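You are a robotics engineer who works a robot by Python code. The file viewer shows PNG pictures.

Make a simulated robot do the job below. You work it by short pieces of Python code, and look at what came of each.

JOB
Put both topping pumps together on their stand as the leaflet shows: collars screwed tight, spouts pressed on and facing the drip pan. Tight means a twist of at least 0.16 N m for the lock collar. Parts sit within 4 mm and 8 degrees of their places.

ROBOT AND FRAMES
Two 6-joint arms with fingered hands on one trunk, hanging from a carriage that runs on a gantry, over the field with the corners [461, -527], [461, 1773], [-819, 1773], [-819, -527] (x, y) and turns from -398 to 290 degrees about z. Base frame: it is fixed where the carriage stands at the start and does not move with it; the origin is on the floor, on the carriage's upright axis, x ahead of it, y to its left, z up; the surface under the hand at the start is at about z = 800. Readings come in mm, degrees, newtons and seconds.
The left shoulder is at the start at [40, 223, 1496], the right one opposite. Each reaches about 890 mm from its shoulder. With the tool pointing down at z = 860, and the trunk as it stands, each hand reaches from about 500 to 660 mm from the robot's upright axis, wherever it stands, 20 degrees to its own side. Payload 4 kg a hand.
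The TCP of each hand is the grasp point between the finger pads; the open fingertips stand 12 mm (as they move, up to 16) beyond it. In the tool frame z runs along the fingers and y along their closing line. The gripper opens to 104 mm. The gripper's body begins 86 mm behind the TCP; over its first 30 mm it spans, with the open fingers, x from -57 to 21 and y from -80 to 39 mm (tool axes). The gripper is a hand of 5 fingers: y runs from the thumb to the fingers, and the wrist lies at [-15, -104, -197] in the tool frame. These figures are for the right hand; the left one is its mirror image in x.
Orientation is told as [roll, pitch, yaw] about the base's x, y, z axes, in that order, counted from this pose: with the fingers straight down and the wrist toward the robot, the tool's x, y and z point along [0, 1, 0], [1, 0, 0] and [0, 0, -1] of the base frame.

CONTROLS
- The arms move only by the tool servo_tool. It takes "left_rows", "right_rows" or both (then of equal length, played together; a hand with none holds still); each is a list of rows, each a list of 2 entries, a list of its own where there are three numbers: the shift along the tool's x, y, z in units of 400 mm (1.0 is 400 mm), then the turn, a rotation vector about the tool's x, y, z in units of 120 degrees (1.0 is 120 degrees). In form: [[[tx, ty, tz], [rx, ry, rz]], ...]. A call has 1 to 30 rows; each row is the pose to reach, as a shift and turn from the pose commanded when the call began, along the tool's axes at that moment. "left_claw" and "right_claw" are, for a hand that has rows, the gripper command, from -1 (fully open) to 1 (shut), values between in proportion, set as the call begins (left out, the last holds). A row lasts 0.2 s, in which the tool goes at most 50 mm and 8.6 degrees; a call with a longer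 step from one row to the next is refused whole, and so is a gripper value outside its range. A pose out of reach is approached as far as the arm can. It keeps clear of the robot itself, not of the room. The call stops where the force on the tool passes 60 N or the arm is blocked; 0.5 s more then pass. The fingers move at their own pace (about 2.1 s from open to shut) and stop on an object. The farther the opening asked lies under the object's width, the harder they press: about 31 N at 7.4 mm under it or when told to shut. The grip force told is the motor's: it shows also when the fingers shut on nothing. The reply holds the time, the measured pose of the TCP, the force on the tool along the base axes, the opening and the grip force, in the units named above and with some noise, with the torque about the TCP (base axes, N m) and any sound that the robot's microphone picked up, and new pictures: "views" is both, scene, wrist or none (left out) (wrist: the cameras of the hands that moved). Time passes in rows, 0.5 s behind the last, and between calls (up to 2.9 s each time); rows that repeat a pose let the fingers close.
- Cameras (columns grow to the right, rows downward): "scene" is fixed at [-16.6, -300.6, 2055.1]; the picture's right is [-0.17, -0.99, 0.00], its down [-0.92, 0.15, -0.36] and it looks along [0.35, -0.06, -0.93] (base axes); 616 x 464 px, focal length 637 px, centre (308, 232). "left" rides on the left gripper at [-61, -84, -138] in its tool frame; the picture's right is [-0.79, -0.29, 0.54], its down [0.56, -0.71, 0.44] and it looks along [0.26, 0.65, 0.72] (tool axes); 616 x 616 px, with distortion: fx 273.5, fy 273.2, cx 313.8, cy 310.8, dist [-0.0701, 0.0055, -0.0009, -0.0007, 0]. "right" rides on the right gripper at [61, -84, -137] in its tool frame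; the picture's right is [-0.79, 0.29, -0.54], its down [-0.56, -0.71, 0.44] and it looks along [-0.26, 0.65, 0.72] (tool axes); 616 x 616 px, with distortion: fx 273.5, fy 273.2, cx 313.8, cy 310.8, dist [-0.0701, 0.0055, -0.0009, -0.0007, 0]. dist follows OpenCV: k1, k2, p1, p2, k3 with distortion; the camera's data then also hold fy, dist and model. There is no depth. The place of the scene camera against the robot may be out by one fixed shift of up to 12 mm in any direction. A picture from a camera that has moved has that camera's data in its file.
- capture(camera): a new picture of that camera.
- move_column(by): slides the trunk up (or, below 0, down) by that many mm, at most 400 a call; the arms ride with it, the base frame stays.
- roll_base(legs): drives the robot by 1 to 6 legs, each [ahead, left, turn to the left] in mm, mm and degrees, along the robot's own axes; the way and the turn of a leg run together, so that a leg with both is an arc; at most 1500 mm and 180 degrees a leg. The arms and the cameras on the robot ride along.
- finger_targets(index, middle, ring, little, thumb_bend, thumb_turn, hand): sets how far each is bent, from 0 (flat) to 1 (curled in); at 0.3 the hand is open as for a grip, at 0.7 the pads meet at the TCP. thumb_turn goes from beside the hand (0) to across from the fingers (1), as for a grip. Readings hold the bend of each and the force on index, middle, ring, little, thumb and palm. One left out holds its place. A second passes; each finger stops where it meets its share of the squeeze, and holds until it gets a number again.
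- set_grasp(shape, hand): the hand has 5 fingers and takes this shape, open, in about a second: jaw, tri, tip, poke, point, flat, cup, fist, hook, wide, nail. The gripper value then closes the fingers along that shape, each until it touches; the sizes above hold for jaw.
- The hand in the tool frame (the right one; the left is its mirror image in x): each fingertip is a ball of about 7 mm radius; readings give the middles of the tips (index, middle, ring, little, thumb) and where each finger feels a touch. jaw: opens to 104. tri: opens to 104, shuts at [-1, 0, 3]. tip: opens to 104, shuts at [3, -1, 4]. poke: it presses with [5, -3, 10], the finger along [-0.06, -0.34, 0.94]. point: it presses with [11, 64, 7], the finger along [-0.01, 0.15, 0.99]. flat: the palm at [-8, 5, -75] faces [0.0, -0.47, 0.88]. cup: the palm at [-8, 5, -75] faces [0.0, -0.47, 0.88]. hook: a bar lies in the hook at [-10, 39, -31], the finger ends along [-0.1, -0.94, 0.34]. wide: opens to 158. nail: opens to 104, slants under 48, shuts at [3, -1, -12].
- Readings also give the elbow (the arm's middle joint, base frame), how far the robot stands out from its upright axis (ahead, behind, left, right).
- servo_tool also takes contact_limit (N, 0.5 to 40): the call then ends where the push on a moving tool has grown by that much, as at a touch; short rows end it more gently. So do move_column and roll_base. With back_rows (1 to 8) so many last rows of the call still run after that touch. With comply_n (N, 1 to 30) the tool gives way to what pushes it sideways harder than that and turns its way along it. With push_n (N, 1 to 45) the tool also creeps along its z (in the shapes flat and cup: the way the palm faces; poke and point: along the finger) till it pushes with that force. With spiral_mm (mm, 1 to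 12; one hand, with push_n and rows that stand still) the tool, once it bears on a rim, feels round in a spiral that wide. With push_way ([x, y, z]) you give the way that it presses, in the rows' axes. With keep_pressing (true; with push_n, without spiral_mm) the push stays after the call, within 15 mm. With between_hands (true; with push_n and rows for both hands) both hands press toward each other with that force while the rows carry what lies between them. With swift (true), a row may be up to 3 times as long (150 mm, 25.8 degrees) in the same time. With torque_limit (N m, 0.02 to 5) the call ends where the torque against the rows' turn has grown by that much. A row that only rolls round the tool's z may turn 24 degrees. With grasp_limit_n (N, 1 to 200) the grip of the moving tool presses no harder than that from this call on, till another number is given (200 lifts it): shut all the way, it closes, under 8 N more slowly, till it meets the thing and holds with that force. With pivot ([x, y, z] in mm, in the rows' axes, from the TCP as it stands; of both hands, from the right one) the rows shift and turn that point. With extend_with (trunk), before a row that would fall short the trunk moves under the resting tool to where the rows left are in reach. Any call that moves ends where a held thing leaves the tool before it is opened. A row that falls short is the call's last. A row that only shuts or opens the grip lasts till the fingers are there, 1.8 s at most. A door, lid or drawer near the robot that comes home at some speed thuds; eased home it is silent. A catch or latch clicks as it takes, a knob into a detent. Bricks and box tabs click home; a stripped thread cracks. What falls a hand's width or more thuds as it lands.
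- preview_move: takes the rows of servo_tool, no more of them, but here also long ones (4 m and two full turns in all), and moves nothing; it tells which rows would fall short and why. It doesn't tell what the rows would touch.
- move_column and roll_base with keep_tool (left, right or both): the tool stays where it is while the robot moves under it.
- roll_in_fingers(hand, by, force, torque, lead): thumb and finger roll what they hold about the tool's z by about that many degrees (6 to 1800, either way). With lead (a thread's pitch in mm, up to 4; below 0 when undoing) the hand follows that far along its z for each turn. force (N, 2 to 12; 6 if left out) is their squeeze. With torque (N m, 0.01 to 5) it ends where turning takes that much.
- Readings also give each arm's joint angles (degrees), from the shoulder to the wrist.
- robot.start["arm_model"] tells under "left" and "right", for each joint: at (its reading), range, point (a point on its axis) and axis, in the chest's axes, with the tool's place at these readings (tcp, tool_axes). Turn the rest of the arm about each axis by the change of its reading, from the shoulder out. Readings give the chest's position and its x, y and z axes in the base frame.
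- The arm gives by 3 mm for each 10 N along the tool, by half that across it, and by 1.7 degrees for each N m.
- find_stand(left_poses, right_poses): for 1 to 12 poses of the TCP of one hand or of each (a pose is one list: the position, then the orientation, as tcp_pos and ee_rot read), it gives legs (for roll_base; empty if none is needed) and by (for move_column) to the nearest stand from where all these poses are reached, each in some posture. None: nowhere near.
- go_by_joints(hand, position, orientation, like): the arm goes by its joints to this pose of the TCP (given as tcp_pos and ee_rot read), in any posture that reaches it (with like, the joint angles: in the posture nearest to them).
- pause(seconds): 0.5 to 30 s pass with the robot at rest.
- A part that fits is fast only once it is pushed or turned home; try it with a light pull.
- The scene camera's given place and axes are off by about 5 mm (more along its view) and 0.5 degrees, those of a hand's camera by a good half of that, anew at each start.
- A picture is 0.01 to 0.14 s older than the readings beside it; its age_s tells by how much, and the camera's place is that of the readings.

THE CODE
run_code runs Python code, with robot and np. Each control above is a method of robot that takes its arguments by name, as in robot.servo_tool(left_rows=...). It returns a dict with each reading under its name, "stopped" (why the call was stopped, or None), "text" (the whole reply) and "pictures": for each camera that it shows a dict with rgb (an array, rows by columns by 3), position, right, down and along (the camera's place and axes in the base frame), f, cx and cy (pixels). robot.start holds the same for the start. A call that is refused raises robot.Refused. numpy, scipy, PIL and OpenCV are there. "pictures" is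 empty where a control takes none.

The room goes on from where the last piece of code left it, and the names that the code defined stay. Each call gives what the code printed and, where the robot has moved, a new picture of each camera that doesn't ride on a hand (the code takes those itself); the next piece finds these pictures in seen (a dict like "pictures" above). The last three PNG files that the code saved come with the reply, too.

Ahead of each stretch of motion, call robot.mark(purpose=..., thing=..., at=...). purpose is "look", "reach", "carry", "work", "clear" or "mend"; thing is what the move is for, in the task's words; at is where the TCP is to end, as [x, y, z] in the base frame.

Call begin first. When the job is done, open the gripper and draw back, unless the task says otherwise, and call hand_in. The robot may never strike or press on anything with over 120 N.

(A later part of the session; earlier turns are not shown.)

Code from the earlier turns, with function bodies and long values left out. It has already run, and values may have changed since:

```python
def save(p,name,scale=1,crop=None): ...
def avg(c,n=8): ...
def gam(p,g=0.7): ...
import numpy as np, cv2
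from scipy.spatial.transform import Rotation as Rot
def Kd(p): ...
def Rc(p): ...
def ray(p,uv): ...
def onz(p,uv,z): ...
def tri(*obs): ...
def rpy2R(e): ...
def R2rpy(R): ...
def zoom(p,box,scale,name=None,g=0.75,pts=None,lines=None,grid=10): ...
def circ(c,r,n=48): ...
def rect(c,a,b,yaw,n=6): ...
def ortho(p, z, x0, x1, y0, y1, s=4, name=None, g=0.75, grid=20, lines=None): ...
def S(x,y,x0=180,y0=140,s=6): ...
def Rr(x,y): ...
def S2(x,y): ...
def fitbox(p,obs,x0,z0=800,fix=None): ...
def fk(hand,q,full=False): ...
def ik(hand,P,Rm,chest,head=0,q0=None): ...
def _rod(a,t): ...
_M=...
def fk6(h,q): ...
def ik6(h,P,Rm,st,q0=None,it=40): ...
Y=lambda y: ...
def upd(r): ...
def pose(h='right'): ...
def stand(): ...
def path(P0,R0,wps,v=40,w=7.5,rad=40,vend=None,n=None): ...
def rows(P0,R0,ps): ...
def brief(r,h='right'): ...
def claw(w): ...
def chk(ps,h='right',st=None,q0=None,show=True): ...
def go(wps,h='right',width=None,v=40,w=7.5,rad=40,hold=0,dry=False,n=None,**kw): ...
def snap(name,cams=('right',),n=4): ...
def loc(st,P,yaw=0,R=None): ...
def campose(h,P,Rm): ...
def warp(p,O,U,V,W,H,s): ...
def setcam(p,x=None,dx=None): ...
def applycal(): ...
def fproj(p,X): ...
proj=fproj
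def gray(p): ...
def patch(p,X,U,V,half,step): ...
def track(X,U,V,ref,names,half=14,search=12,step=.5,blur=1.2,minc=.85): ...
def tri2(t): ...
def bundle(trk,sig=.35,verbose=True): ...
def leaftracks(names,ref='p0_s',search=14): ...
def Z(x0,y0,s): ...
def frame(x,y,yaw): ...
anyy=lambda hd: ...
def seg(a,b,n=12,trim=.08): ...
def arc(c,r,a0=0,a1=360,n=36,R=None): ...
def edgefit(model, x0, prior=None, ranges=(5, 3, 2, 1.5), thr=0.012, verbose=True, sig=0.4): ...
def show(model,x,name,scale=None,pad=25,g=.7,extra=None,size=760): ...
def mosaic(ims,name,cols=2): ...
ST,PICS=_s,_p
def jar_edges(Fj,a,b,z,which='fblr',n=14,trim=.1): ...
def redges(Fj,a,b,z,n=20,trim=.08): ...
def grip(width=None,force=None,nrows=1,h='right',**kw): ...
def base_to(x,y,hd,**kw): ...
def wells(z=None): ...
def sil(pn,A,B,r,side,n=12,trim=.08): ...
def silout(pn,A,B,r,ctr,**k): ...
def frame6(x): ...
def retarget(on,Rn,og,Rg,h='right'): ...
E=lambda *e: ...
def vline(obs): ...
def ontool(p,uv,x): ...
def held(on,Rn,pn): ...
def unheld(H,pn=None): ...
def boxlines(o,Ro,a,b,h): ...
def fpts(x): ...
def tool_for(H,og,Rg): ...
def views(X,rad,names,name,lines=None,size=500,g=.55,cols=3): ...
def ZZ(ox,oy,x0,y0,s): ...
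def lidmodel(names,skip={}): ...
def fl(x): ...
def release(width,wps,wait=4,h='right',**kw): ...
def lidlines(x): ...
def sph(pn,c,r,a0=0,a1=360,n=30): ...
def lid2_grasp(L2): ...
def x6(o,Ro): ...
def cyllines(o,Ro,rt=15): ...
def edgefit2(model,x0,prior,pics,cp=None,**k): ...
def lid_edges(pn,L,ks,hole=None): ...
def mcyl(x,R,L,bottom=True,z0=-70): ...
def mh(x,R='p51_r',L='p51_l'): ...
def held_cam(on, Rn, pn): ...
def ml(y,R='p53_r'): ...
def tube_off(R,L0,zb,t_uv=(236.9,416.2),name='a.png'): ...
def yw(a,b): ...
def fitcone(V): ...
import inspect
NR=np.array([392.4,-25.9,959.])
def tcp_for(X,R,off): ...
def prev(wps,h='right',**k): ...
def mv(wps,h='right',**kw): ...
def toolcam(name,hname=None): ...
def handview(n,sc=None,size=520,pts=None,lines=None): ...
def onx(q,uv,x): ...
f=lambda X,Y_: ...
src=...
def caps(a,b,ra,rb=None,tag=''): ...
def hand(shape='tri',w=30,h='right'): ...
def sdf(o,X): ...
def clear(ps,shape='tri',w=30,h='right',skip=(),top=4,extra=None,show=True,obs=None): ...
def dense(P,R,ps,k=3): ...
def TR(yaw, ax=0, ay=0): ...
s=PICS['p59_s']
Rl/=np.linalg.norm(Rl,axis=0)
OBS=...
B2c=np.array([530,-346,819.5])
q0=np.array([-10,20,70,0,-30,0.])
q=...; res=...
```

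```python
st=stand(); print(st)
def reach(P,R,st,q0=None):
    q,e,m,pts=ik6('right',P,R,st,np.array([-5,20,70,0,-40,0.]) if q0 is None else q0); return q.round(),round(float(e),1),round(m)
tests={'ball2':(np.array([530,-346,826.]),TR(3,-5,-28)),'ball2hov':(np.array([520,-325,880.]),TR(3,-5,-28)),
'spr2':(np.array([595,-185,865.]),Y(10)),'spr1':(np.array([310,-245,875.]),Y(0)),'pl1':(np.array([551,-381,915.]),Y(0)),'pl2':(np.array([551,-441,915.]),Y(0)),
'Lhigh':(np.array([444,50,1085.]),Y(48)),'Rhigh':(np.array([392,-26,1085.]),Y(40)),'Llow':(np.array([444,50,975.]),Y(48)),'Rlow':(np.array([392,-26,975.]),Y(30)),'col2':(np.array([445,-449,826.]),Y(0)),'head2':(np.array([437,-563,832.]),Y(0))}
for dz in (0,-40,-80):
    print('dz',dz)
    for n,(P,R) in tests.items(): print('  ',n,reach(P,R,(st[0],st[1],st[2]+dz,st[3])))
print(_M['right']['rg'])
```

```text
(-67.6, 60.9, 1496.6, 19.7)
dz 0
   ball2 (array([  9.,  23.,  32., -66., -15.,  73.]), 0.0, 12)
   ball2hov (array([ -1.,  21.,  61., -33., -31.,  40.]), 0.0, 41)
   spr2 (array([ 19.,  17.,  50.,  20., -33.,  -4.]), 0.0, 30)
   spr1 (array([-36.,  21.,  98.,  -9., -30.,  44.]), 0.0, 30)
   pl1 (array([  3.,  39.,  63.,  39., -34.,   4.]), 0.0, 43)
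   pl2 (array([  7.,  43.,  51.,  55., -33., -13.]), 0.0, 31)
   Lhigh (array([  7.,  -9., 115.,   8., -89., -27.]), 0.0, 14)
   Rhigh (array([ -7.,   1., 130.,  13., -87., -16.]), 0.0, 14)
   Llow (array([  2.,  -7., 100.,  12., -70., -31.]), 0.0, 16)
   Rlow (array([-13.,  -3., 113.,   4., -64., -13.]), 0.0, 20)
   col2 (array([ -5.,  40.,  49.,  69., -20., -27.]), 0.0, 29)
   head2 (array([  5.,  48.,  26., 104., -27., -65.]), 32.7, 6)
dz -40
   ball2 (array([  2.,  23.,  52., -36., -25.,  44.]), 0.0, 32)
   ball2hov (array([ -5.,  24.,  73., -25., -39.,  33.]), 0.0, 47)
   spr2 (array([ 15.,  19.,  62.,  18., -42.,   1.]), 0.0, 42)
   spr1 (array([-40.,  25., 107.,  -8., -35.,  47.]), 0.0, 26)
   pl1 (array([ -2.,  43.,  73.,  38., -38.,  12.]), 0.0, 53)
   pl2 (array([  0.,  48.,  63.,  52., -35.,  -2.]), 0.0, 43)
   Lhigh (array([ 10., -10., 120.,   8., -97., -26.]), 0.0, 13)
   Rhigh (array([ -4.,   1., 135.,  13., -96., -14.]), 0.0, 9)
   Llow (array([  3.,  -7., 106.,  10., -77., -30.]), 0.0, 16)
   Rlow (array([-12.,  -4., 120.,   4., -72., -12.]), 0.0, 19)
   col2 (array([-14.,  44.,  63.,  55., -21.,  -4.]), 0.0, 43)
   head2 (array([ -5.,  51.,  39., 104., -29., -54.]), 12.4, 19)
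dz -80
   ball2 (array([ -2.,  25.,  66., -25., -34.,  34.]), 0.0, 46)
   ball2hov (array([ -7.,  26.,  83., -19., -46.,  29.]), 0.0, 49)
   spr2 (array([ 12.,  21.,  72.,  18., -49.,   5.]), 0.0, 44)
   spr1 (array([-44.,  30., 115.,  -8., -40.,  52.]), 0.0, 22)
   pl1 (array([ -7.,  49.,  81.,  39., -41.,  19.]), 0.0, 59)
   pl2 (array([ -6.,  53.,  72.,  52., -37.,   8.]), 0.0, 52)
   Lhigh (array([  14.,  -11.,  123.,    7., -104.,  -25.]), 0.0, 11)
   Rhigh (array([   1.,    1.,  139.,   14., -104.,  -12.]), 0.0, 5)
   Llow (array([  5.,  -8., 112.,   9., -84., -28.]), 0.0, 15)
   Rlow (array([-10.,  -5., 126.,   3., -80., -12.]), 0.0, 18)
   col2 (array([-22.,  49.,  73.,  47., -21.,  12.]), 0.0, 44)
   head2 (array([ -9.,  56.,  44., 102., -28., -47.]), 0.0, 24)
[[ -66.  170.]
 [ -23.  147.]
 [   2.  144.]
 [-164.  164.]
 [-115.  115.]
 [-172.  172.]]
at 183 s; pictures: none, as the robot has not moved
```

```python
def mv(wps,h='right',shape=None,cw=None,skip=(),extra=None,minc=2,**kw):
    pk={k:kw[k] for k in ('v','w','rad','n') if k in kw}
    P0,R0=pose(h); ps=path(P0,R0,wps,**pk); e,m,q=chk(ps,h)
    shp=shape or ST['r'][h+'_shape']; shp=shp if shp in('tri','jaw') else 'tip'
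    o=clear(dense(P0,R0,ps),shp,cw or kw.get('width') or ST['r'][h+'_gripper_width'],h,skip=skip,extra=extra)
    t=robot.preview_move(**{h+'_rows':rows(P0,R0,ps)[:30]})
    if 'every row is in reach' not in t['text'] or len(ps)>30 or o[0][0]<minc:
        print('NOT MOVED',len(ps),t['text'][:600]); raise RuntimeError('not moved')
    if kw.get('dry'): return ps
    return go(wps,h=h,**kw)
P,R=pose()
robot.mark(purpose='work',thing='first steel ball',at=list(P+[0,0,-3]))
d=R.T@np.array([-.4,-.3,-3.])/400
r=upd(robot.servo_tool(right_rows=[[list(d),[0,0,0]]],right_claw=1.0)) if False else None
r=upd(robot.servo_tool(right_rows=[[list(d),[0,0,0]]]*2,right_claw=claw(26))); brief(r)
snap('p65',('right',))
zoom(PICS['p65_r'],(240,320,360,440),6,'a.png')
Rb=TR(3,-5,-28); Gb=B2c-Rb@np.array([-1.5,0,3.5])+[0,0,2.9]; Hb=Gb-Rb[:,2]*50+[-5,0,0]
print(Gb,Hb)
P,R=pose()
wps=[(P+[0,-5,30],R),(np.array([480,-150,995.]),TR(22,-2,-12)),(Hb+[0,0,45],Rb)]
ps=mv(wps,dry=True,minc=0)
clear([(Hb+[0,0,z],Rb) for z in range(0,46,5)],'tri',26)
```

```text
t=183.6 right pos [444.0, 53.3, 973.1] rot [-0.4, 0.1, 47.9] F [0.6, -0.8, 0.3] T [-0.05, 0.02, 0.0] w 9.3 g 0.1 ff [0.1, 0.0, 0.0, 0.1, 0.0, 0.0]
   right joints allow a turn about the tool's z of : [10.0, -100.0]
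[ 529.6 -343.   824.8] [ 519.6 -319.8  868.8]
chk right rows 13 err 0.0 margin (16, 0) qend [ -4.3  22.6  71.5 -26.2 -38.   33.3] elbow ymin -258.0 xmax 96.0 zmin 1152.0
clear [(8.3, 'neckL', 'indextip', 0), (27.3, 'jarL', 'indextip', 0), (41.6, 'rod1', 'middletip', 38), (46.3, 'neckR', 'thumbtip', 8)]
clear [(30.5, 'peg2', 'indextip', 0), (33.2, 'rod1', 'little', 0), (42.3, 'cup1', 'middletip', 0), (44.7, 'board', 'indextip', 0)]
at 184 s; pictures: scene, a.png
```

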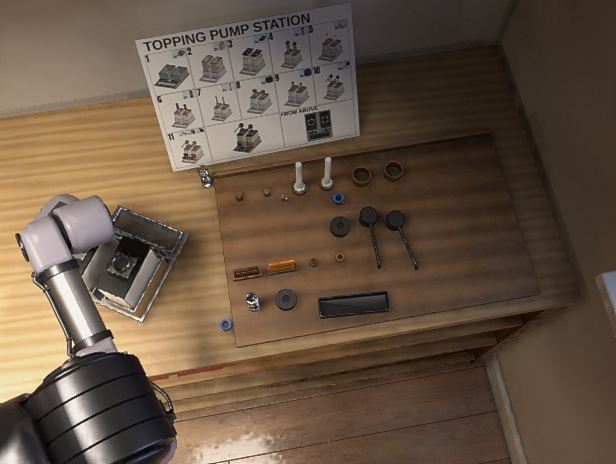

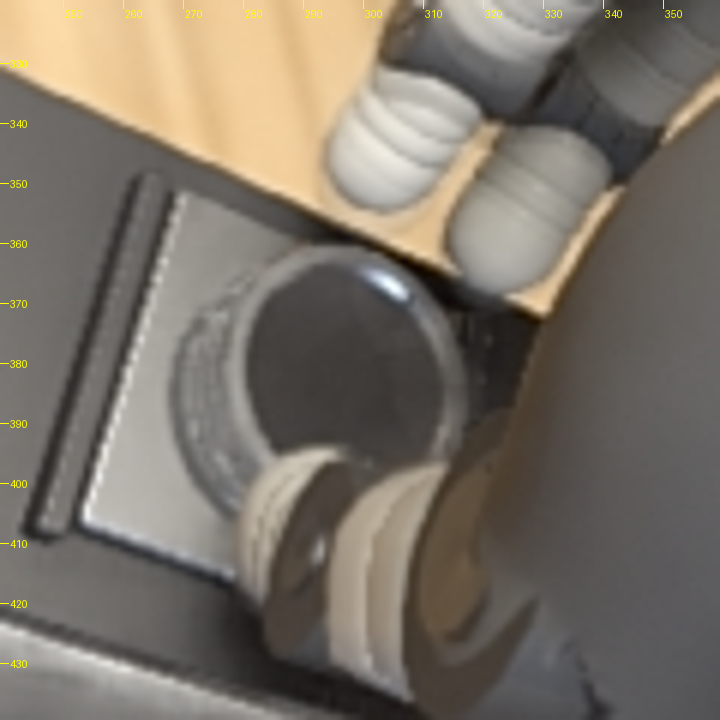

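```python
robot.mark(purpose='reach',thing='second steel ball',at=list(Gb))
r=mv(wps)
r=upd(robot.move_column(by=-45)); brief(r); print(stand())
snap('p66',('right','left'))
zoom(PICS['p66_r'],(200,260,420,480),4,'a.png',pts=[B2c],lines=[circ([550.9,-381.4,830],15),circ([550,-311,826],7.5)])
zoom(PICS['p66_l'],(360,20,600,260),4,'b.png',grid=20)
```

```text
chk right rows 13 err 0.0 margin (16, 0) qend [ -4.3  22.6  71.5 -26.2 -38.   33.3] elbow ymin -258.0 xmax 96.0 zmin 1152.0
clear [(8.3, 'neckL', 'indextip', 0), (27.3, 'jarL', 'indextip', 0), (41.6, 'rod1', 'middletip', 38), (46.3, 'neckR', 'thumbtip', 8)]
t=187.2 right pos [515.5, -322.1, 911.8] rot [-27.6, -4.6, 2.8] F [-0.2, -0.2, -0.2] T [-0.01, 0.01, 0.01] w 27.7 g 0.1 ff [0.0, 0.0, 0.0, 0.0, 0.0, 0.0]
   right joints allow a turn about the tool's z of : [110.0, -120.0]
t=188.4 right pos [516.1, -319.7, 867.0] rot [-27.6, -4.6, 2.8] F [0.4, -0.2, 0.1] T [-0.01, -0.03, -0.03] w 27.7 g 0.0 ff [0.0, 0.0, 0.0, 0.0, 0.0, 0.1]
(-67.6, 59.9, 1452.9, 19.7)
at 188 s; pictures: scene, a.png, b.png
```

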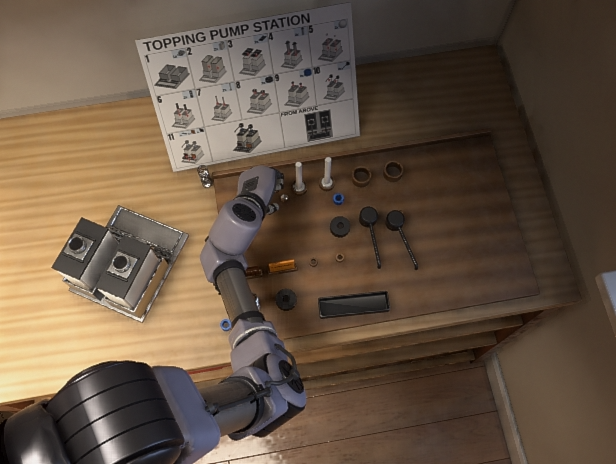

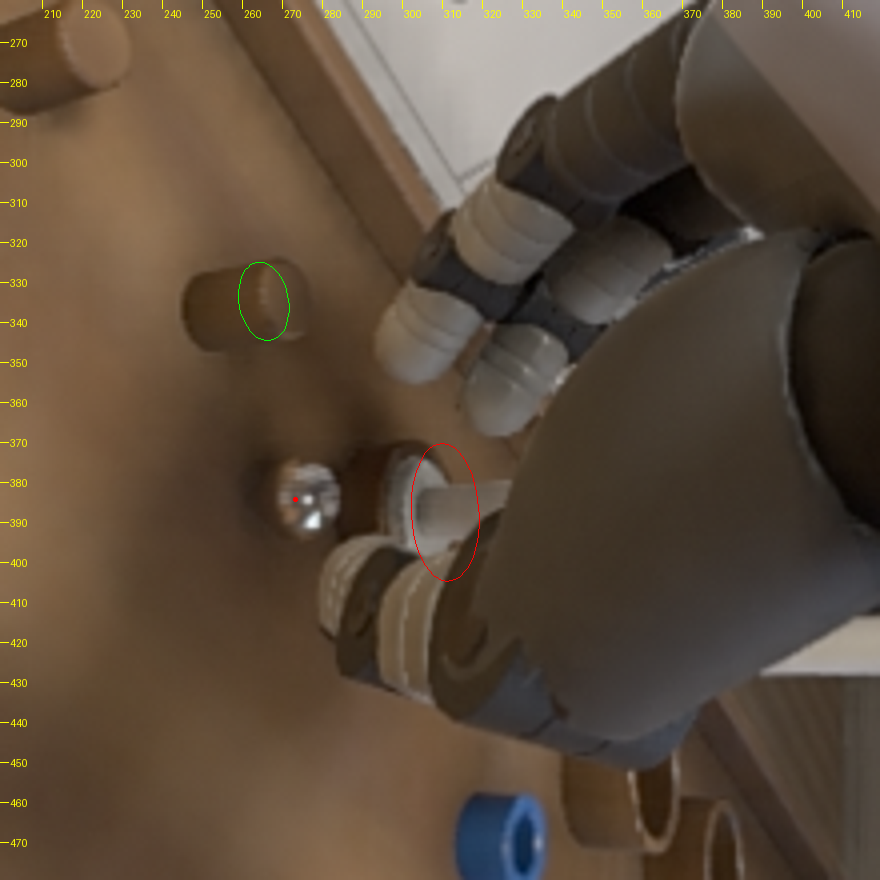

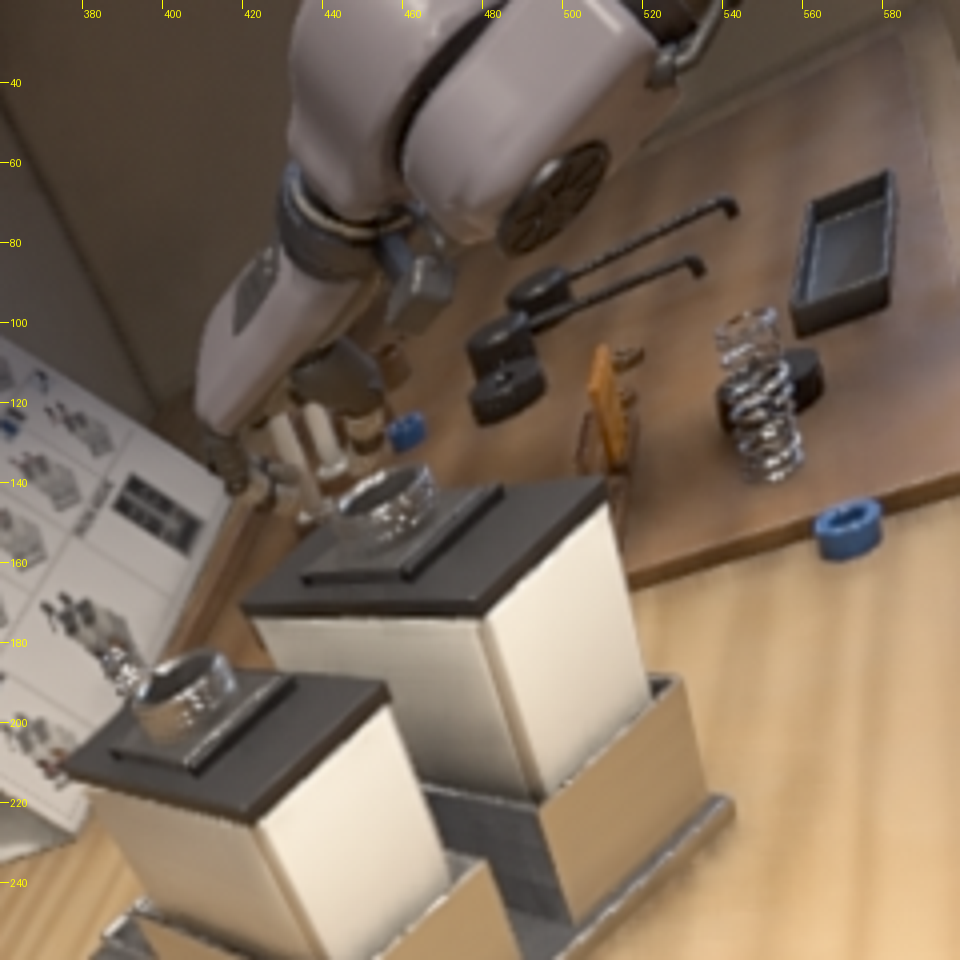

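```python
mosaic([zoom(PICS['p66_r'],(255,360,315,410),12,g=.6),zoom(PICS['p49_r'],(230,350,260,380),20,g=.6)],'a.png')
p=PICS['p66_r']
print('peg top',tri((p,[270,333.5]),(PICS['p59_s'],[266.3,190])), 'peg1',tri((p,[223.5,270]),(PICS['p59_s'],[238.5,194.5])))
```

```text
peg top (array([ 550.3, -311.1,  829.9]), [0.41, 0.15]) peg1 (array([ 549.4, -251.8,  831.5]), [0.46, 0.14])
at 188 s; pictures: a.png
```

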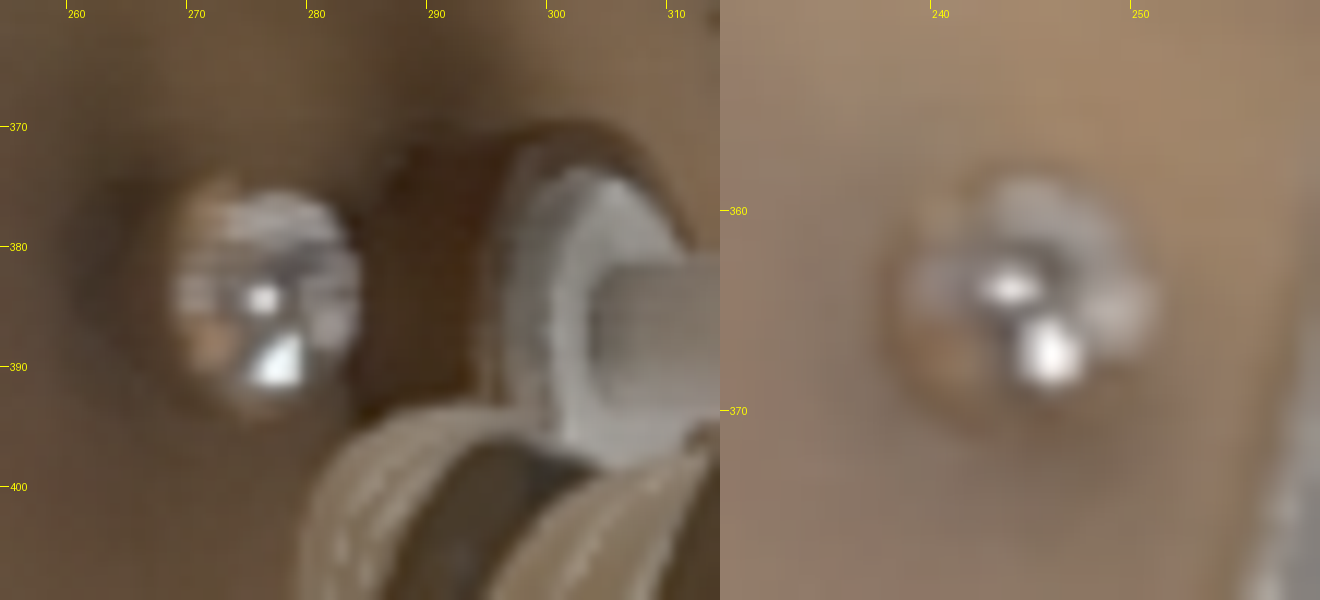

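```python
X,e=tri((p,[274.9,384.4]),(PICS['p49_r'],[244.4,364.5]),(PICS['p59_s'],[284.1,197.3])); print(X,e,onz(p,[274.9,384.4],819.5),onz(PICS['p49_r'],[244.4,364.5],819.5))
print('cup',tri((p,[302.5,386]),(PICS['p59_s'],[299,188.3])))
OBS['peg1']=('cyl',549.8,-251.5,8,812,830.5); OBS['peg2']=('cyl',550.2,-311,8,812,830.5)
OBS['cup1']=('cyl',550.9,-381.4,15,812,826);OBS['cup2']=('cyl',550.6,-441.4,15,812,826)
B2c=X.copy()
P,R=pose()
for yaw in (-5,0,3):
  for ay in (-22,-28):
    Rb=TR(yaw,-5,ay); Gb=B2c-Rb@np.array([-1.5,0,3.5])+[0,0,2.6]
    print(yaw,ay,Gb); clear(dense(P,R,path(P,R,[(Gb-Rb[:,2]*20+[0,-3,3],Rb),(Gb,Rb)],v=18,rad=10)),'tri',26,top=5)
```

```text
[ 530.5 -346.5  820.6] [0.2, 0.57, 0.33] [ 531.2 -347.6  819.5] [ 530.8 -347.3  819.5]
cup (array([ 548.6, -379.7,  821.2]), [3.15, 1.3])
-5 -22 [ 530.5 -343.8  825.9]
clear [(2.0, 'rod1', 'little', 14), (2.1, 'board', 'thumbtip', 14), (2.9, 'cup1', 'middletip', 14), (11.0, 'peg2', 'indextip', 7), (12.3, 'table', 'thumbtip', 14)]
-5 -28 [ 530.5 -343.6  825.6]
clear [(1.5, 'board', 'indextip', 14), (3.5, 'cup1', 'middletip', 14), (6.7, 'rod1', 'little', 14), (9.5, 'peg2', 'indextip', 7), (11.7, 'table', 'indextip', 14)]
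0 -22 [ 530.2 -343.8  825.9]
clear [(1.2, 'rod1', 'little', 14), (2.1, 'board', 'thumbtip', 14), (4.6, 'cup1', 'middletip', 14), (8.8, 'peg2', 'index', 14), (12.3, 'table', 'thumbtip', 14)]
0 -28 [ 530.3 -343.6  825.6]
clear [(1.5, 'board', 'indextip', 14), (5.1, 'cup1', 'middletip', 14), (6.6, 'rod1', 'little', 14), (7.5, 'peg2', 'index', 14), (11.7, 'table', 'indextip', 14)]
3 -22 [ 530.1 -343.9  825.9]
clear [(0.9, 'rod1', 'little', 14), (2.1, 'board', 'thumbtip', 14), (5.6, 'cup1', 'middletip', 14), (7.2, 'peg2', 'index', 14), (12.3, 'table', 'thumbtip', 14)]
3 -28 [ 530.1 -343.6  825.6]
clear [(1.5, 'board', 'indextip', 14), (5.8, 'peg2', 'index', 14), (6.1, 'cup1', 'middletip', 14), (6.7, 'rod1', 'little', 14), (11.7, 'table', 'indextip', 14)]
at 188 s; pictures: none, as the robot has not moved
```

```python
B2c=np.array([530.8,-347.,820.])
Rb=TR(2,-5,-29); Gb=B2c-Rb@np.array([-1.5,0,3.5])+[0,0,2.8]; print(Gb)
robot.mark(purpose='reach',thing='second steel ball',at=list(Gb))
r=mv([(Gb-Rb[:,2]*20+[0,-3,3],Rb),(Gb,Rb)],v=14,rad=10,skip=('board',),contact_limit=4)
snap('p67')
zoom(PICS['p67_r'],(250,310,370,440),7,'a.png',g=.6)
```

```text
[ 530.5 -344.   825.1]
chk right rows 6 err 0.0 margin (32, 5) qend [  2.3  22.1  52.3 -37.8 -27.   44.5] elbow ymin -257.0 xmax 129.0 zmin 1134.0
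clear [(5.4, 'cup1', 'middletip', 17), (6.8, 'peg2', 'index', 17), (7.1, 'rod1', 'little', 17), (11.2, 'table', 'indextip', 17)]
t=191.0 right pos [531.9, -343.9, 826.1] rot [-29.3, -5.1, 2.1] F [-0.5, -0.4, 2.8] T [-0.03, 0.03, 0.0] w 27.7 g 0.3 ff [1.5, 0.0, 0.1, 0.0, 1.2, 0.0]
   right_touch : [[11.2, 19.8, 12.0], None, None, None, [2.8, -23.8, 11.8]]
   right joints allow a turn about the tool's z of : [70.0, -10.0]
at 191 s; pictures: scene, a.png
```

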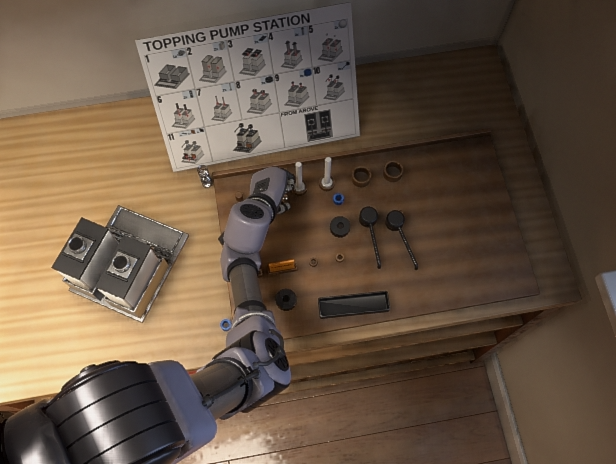

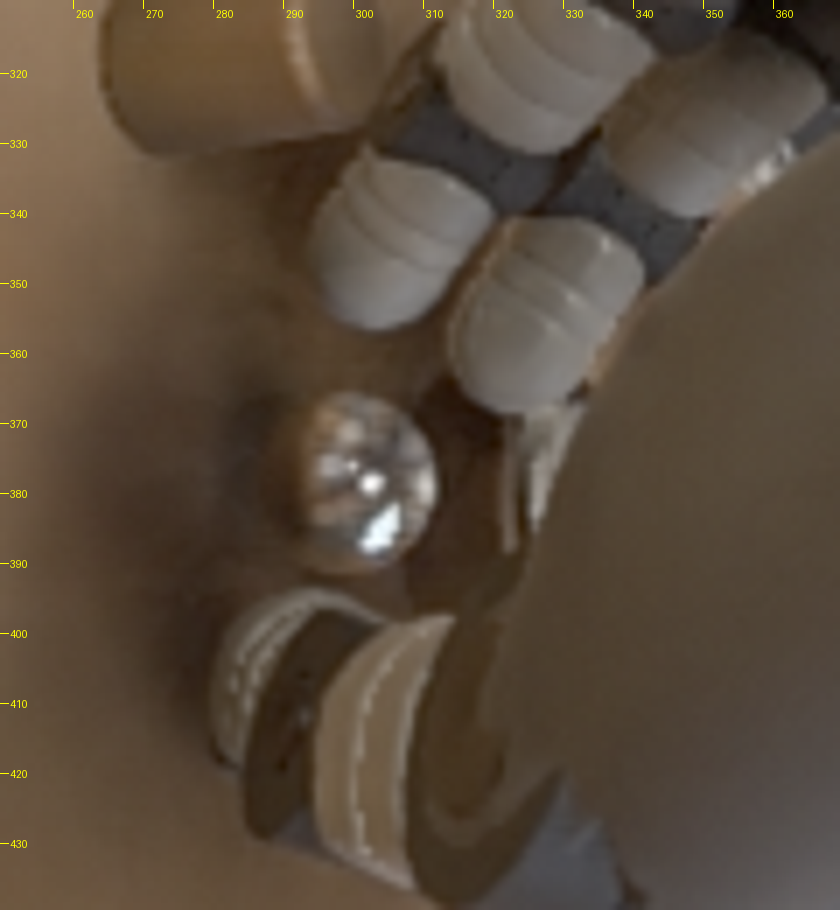

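```python
p=PICS['p67_r']; P,R=pose()
for z in (819.5,820.5,821.5):
    X=onz(p,[299.9,378.6],z); print(X,R.T@(X-P))
T=np.array(ST['r']['right_fingertips']); print(T,P+T[[0,1,4]]@R.T)
X,e=tri((p,[299.9,378.6]),(PICS['p49_r'],[244.4,364.5]),(PICS['p59_s'],[284.1,197.3])); print(X,e,R.T@(X-P))
```

```text
[ 531.  -347.8  819.5] [-0.2 -1.6  7.6]
[ 530.  -346.5  820.5] [ 0.5 -2.5  5.9]
[ 529.  -345.1  821.5] [ 1.1 -3.3  4.3]
[[  7.   19.8   3.8]
 [ -9.7  19.8   4.4]
 [-25.6  -7.4 -55.5]
 [-41.8  -9.2 -61.9]
 [ -0.9 -21.4   2.7]] [[ 552.1 -338.9  821.1]
 [ 551.9 -353.8  828.8]
 [ 510.8 -346.8  822.3]]
[ 530.4 -346.6  820.5] [0.51, 0.51, 0.37] [ 0.3 -2.1  6. ]
at 191 s; pictures: none, as the robot has not moved
```

```python
r=upd(robot.servo_tool(right_rows=[[[0,0,0],[0,0,0]]]*4,right_claw=1.0,grasp_limit_n=8)); brief(r); print(r['right_fingertips'])
snap('p68')
zoom(PICS['p68_r'],(260,320,350,440),7,'a.png',g=.6)
```

```text
t=192.3 right pos [533.0, -344.3, 826.5] rot [-29.2, -5.3, 2.1] F [1.5, 0.7, 1.7] T [-0.01, -0.01, 0.03] w 9.3 g 2.4 ff [1.3, 1.5, 0.0, 0.0, 0.4, 0.0]
   left_mean force : [-0.06, 0.0, 0.08]
   right_mean force : [0.69, 0.12, 3.04]
   right_touch : [[7.9, 10.7, 10.3], [-5.7, 4.0, 5.5], None, None, [-0.4, -9.3, 4.7]]
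   right joints allow a turn about the tool's z of : [70.0, -10.0]
[[6.1, 11.4, 4.4], [-9.7, 7.5, 4.5], [-25.6, -7.4, -55.5], [-41.8, -9.2, -61.9], [0.3, -15.9, 3.0]]
at 192 s; pictures: scene, a.png
```

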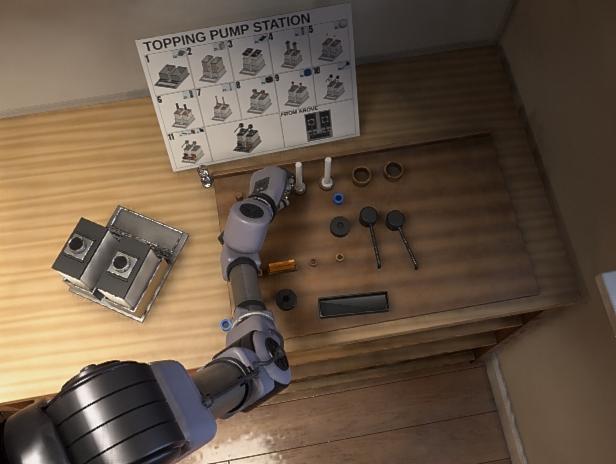

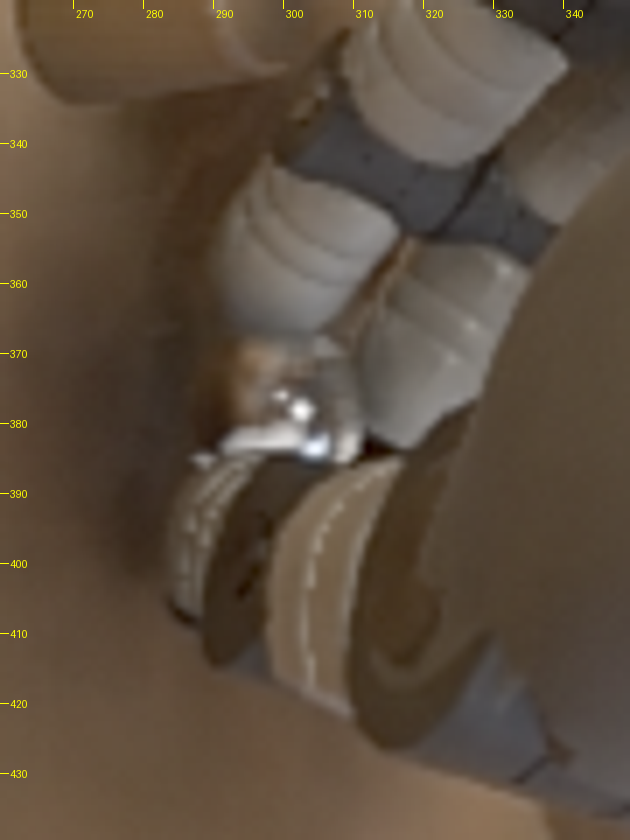

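```python
P,R=pose()
Rg=Y(30); G=tcp_for(NR+[0,0,10],Rg,[-1.5,-1.3,5])
robot.mark(purpose='carry',thing='second steel ball',at=list(G))
ps=[(P+[0,0,.7],R),(P+[0,0,2],R),(P+[-.5,0,6],R),(P+[-2,2,16],R),(P+[-6,8,30],R),(P+[-9,14,42],R)]
clear(dense(P,R,ps),'tri',10,skip=('board',))
r=upd(robot.servo_tool(right_rows=rows(P,R,ps))); brief(r); print(r['right_fingertips'])
snap('p69')
zoom(PICS['p69_r'],(260,320,350,440),7,'a.png',g=.6)
```

```text
clear [(5.6, 'cup1', 'middletip', 0), (5.7, 'peg2', 'index', 0), (6.2, 'rod1', 'little', 0), (12.5, 'table', 'indextip', 0)]
t=194.0 right pos [522.6, -331.2, 866.8] rot [-29.2, -5.2, 2.1] F [-0.2, 0.2, 0.4] T [0.0, -0.01, 0.0] w 7.1 g 5.4 ff [3.9, 1.6, 0.0, 0.0, 4.5, 0.1]
   right_touch : [[4.0, 7.3, 4.8], [-5.6, 4.0, 4.6], None, None, [0.2, -8.1, 4.7]]
   right joints allow a turn about the tool's z of : [100.0, -120.0]
[[6.2, 11.2, 4.1], [-9.9, 6.6, 4.0], [-27.0, -5.5, -65.4], [-43.2, -8.5, -70.2], [0.4, -12.9, 3.5]]
at 194 s; pictures: scene, a.png
```

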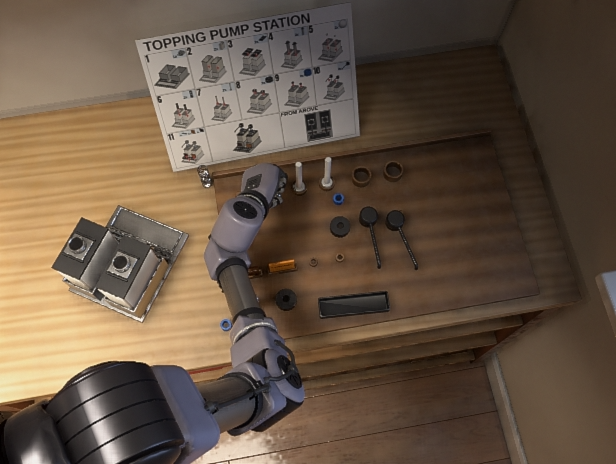

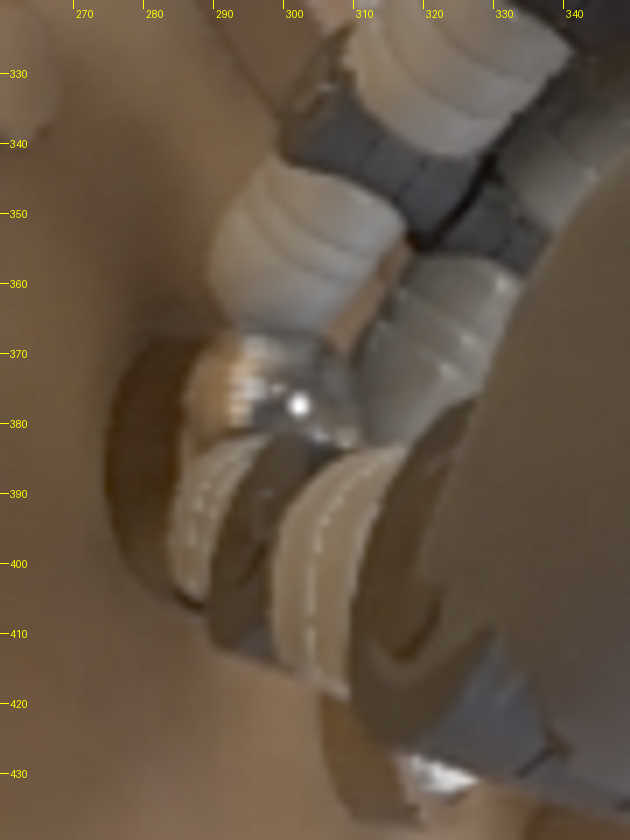

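```python
P,R=pose()
Rg=Y(30); G=tcp_for(NR+[0,0,10.5],Rg,[.7,-.6,6]); print(G)
wps=[(np.array([490,-270,960.]),TR(8,-3,-20)),(np.array([430,-110,1000.]),TR(22,0,-6)),(G+[0,0,20],Rg),(G,Rg)]
r=mv(wps,v=36)
snap('p70',('right','left'))
mosaic([zoom(PICS['p70_r'],(240,320,360,440),6,lines=[circ(NR,12.6)]),zoom(PICS['p70_l'],(410,100,510,190),7,lines=[circ(NR,12.6)])],'a.png')
P,R=pose(); print('ball',P+R@[.7,-.6,6])
```

```text
[393.3 -26.2 975.5]
chk right rows 13 err 0.0 margin (19, 12) qend [-11.3  -4.1 120.1   3.6 -72.5 -12.4] elbow ymin -300.0 xmax 93.0 zmin 1109.0
clear [(5.3, 'neckR', 'indextip', 38), (24.3, 'jarR', 'indextip', 38), (26.3, 'rod1', 'little', 0), (30.5, 'peg2', 'indextip', 0)]
t=197.1 right pos [393.0, -24.9, 977.1] rot [0.2, -0.2, 30.1] F [-0.2, 0.4, -0.3] T [-0.01, 0.0, 0.0] w 5.8 g 5.7 ff [4.2, 1.3, 0.0, 0.0, 4.5, 0.1]
   right_touch : [[4.0, 5.8, 6.0], [-5.9, 4.2, 5.0], None, None, [0.4, -8.0, 4.9]]
   right joints allow a turn about the tool's z of : [10.0, -90.0]
ball [392.1 -24.6 971.1]
at 197 s; pictures: scene, a.png
```

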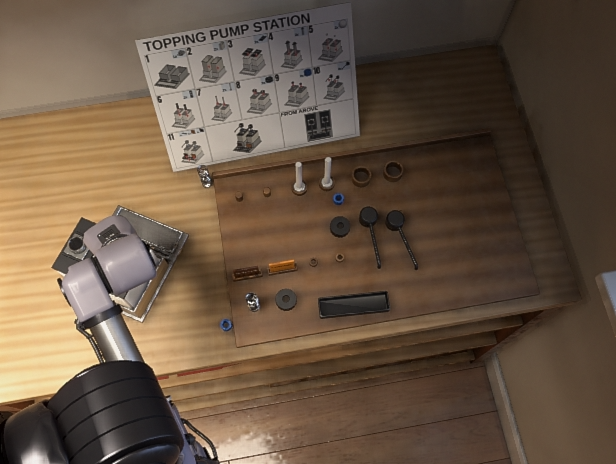

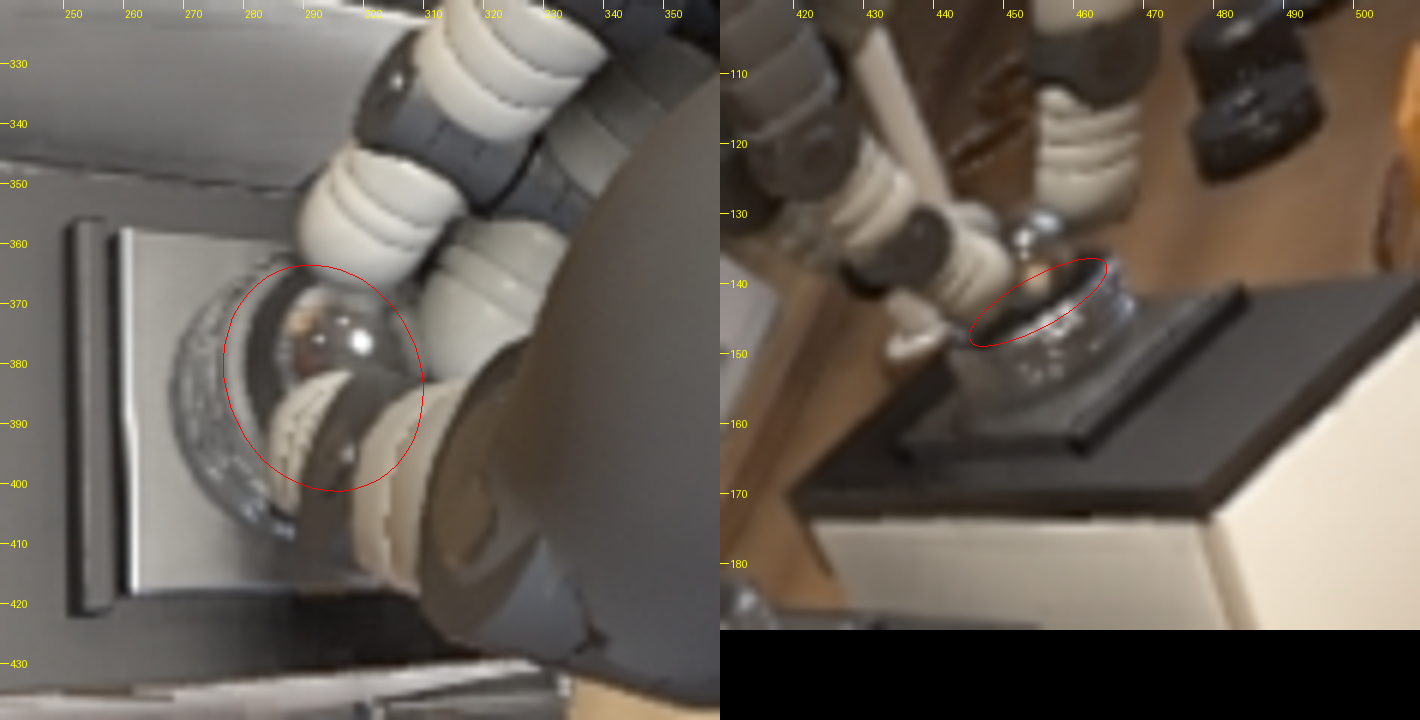

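```python
p=PICS['p70_r']
X,e=tri((p,[297.3,378.3]),(PICS['p70_l'],[453.3,135.3])); print(X,e)
Hc=onz(p,[296.2,382.3],959); print(Hc)
d=np.r_[Hc[:2]-X[:2],-2.5]; print(d)
d[:2]=np.clip(d[:2],-4,4)
P,R=pose()
robot.mark(purpose='work',thing='second steel ball',at=list(P+d))
r=upd(robot.servo_tool(right_rows=rows(P,R,[(P+d,R)]))); brief(r)
snap('p71',('right','left'))
mosaic([zoom(PICS['p71_r'],(240,320,360,440),6,lines=[circ(NR,12.6)]),zoom(PICS['p71_l'],(410,100,510,190),7,lines=[circ(NR,12.6)])],'a.png')
```

```text
[390.  -24.4 969.1] [0.72, 0.37]
[393.8 -26.9 959. ]
[ 3.8 -2.5 -2.5]
t=197.8 right pos [395.3, -28.1, 972.3] rot [0.3, -0.3, 30.1] F [0.9, -0.2, -0.5] T [0.04, -0.03, 0.02] w 5.1 g 5.7 ff [3.6, 1.5, 0.0, 0.0, 3.8, 0.0]
   right_touch : [[3.8, 6.3, 6.5], [-6.2, 4.1, 6.0], None, None, [-1.3, -8.1, 5.4]]
   right joints allow a turn about the tool's z of : [10.0, -90.0]
at 198 s; pictures: scene, a.png
```

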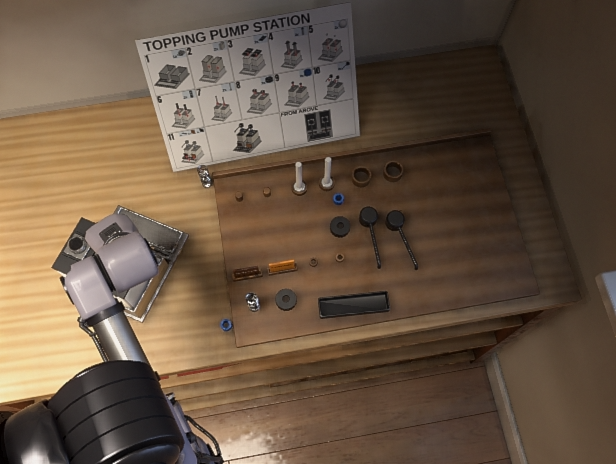

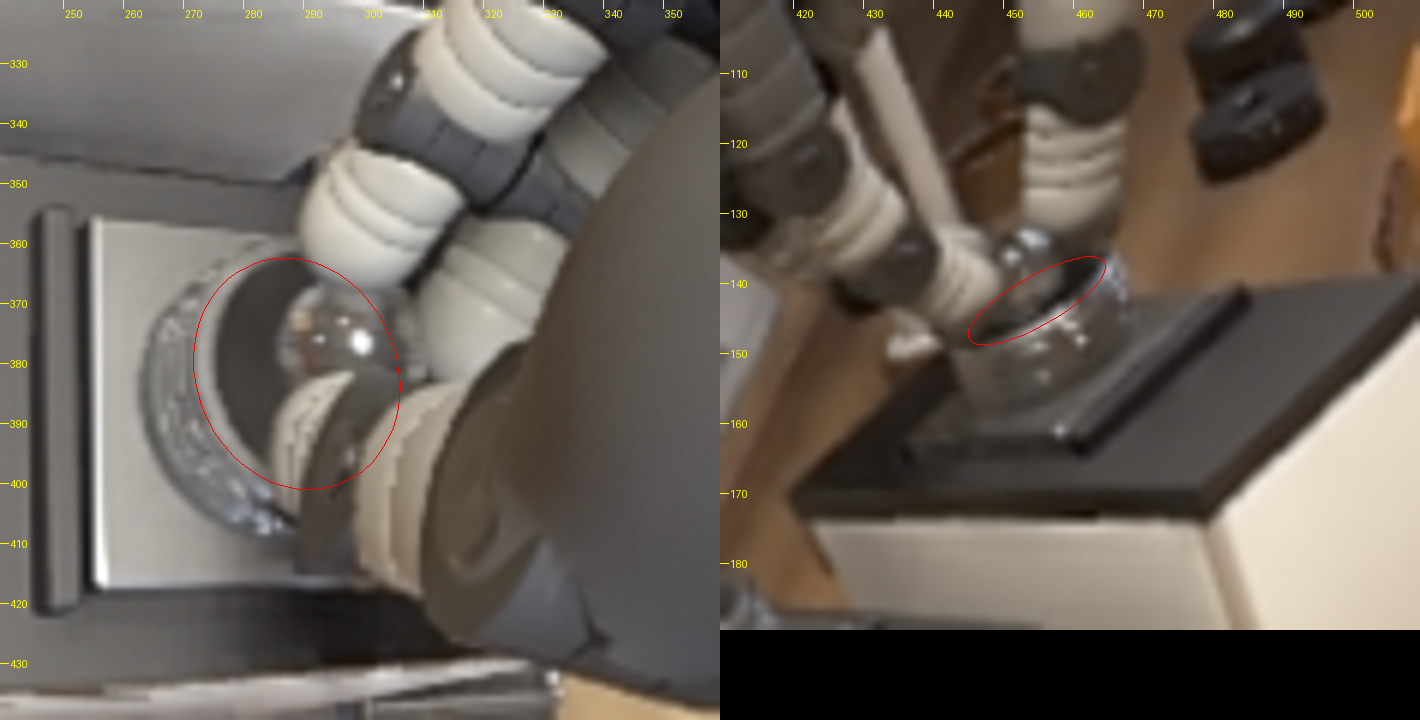

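```python
r=upd(robot.servo_tool(right_rows=[[[0,0,-.5/400],[0,0,0]]]*2,right_claw=claw(38))); brief(r)
snap('p72',('right','left','scene'))
zoom(PICS['p72_r'],(240,320,360,440),5,'a.png')
def viewlist(X,minpx=0):
    out=[]
    for n,p in PICS.items():
        if 'f32' not in p: continue
        c=(np.array(X)-p['position'])@Rc(p).T
        if c[2]<30: continue
        uv=proj(p,X); H,W=p['f32'].shape[:2]
        if 15<uv[0]<W-15 and 15<uv[1]<H-15 and np.hypot(c[0],c[1])/c[2]<1.7: out.append((round(float(np.linalg.norm(c))/p['f'],2),n))
    return sorted(out)
print(viewlist([310,-245,850])[:14]); print(viewlist([595,-185,840])[:24])
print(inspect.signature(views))
```

```text
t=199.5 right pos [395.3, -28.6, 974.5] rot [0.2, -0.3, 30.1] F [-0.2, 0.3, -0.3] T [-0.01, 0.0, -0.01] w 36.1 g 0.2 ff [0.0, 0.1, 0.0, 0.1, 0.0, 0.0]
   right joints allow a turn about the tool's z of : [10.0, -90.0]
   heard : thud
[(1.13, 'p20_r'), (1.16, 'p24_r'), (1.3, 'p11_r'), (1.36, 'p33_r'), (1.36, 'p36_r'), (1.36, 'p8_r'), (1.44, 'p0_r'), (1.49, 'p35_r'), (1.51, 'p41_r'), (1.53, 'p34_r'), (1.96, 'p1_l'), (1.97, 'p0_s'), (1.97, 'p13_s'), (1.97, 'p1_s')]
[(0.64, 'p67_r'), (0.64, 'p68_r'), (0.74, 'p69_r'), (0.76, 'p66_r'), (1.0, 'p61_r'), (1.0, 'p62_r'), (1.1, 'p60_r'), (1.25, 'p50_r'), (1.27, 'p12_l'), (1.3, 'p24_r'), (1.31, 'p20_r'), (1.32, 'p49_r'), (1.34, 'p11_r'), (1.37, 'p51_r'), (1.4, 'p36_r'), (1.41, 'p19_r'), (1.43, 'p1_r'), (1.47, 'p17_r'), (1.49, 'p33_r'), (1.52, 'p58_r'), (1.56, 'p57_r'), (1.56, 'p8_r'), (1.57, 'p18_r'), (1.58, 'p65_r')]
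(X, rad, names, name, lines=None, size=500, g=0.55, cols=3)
at 200 s; pictures: scene, a.png
```

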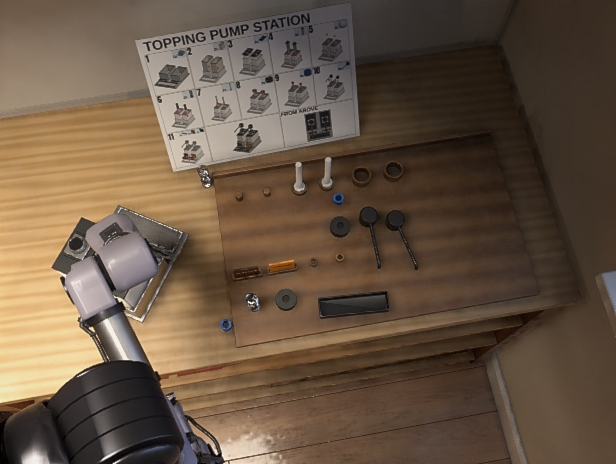

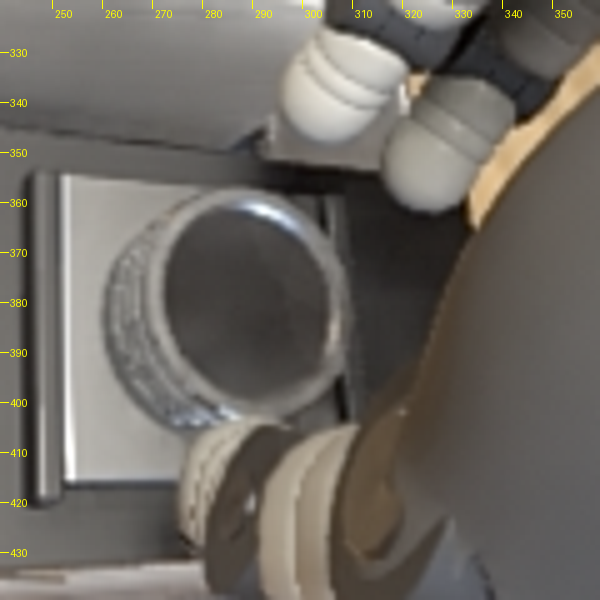

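```python
def vcyl(x,y,r,z0,z1): return [circ([x,y,z0],r),circ([x,y,z1],r)]
views([595,-185,838],55,['p67_r','p66_r','p60_r','p50_r','p49_r','p72_s'],'a.png',lines=vcyl(595,-185,11,801.5,872))
views([310,-245,848],55,['p20_r','p24_r','p36_r','p72_l','p60_l','p72_s'],'b.png',lines=vcyl(310,-245,11,812,882))
```

```text
at 200 s; pictures: a.png, b.png
```

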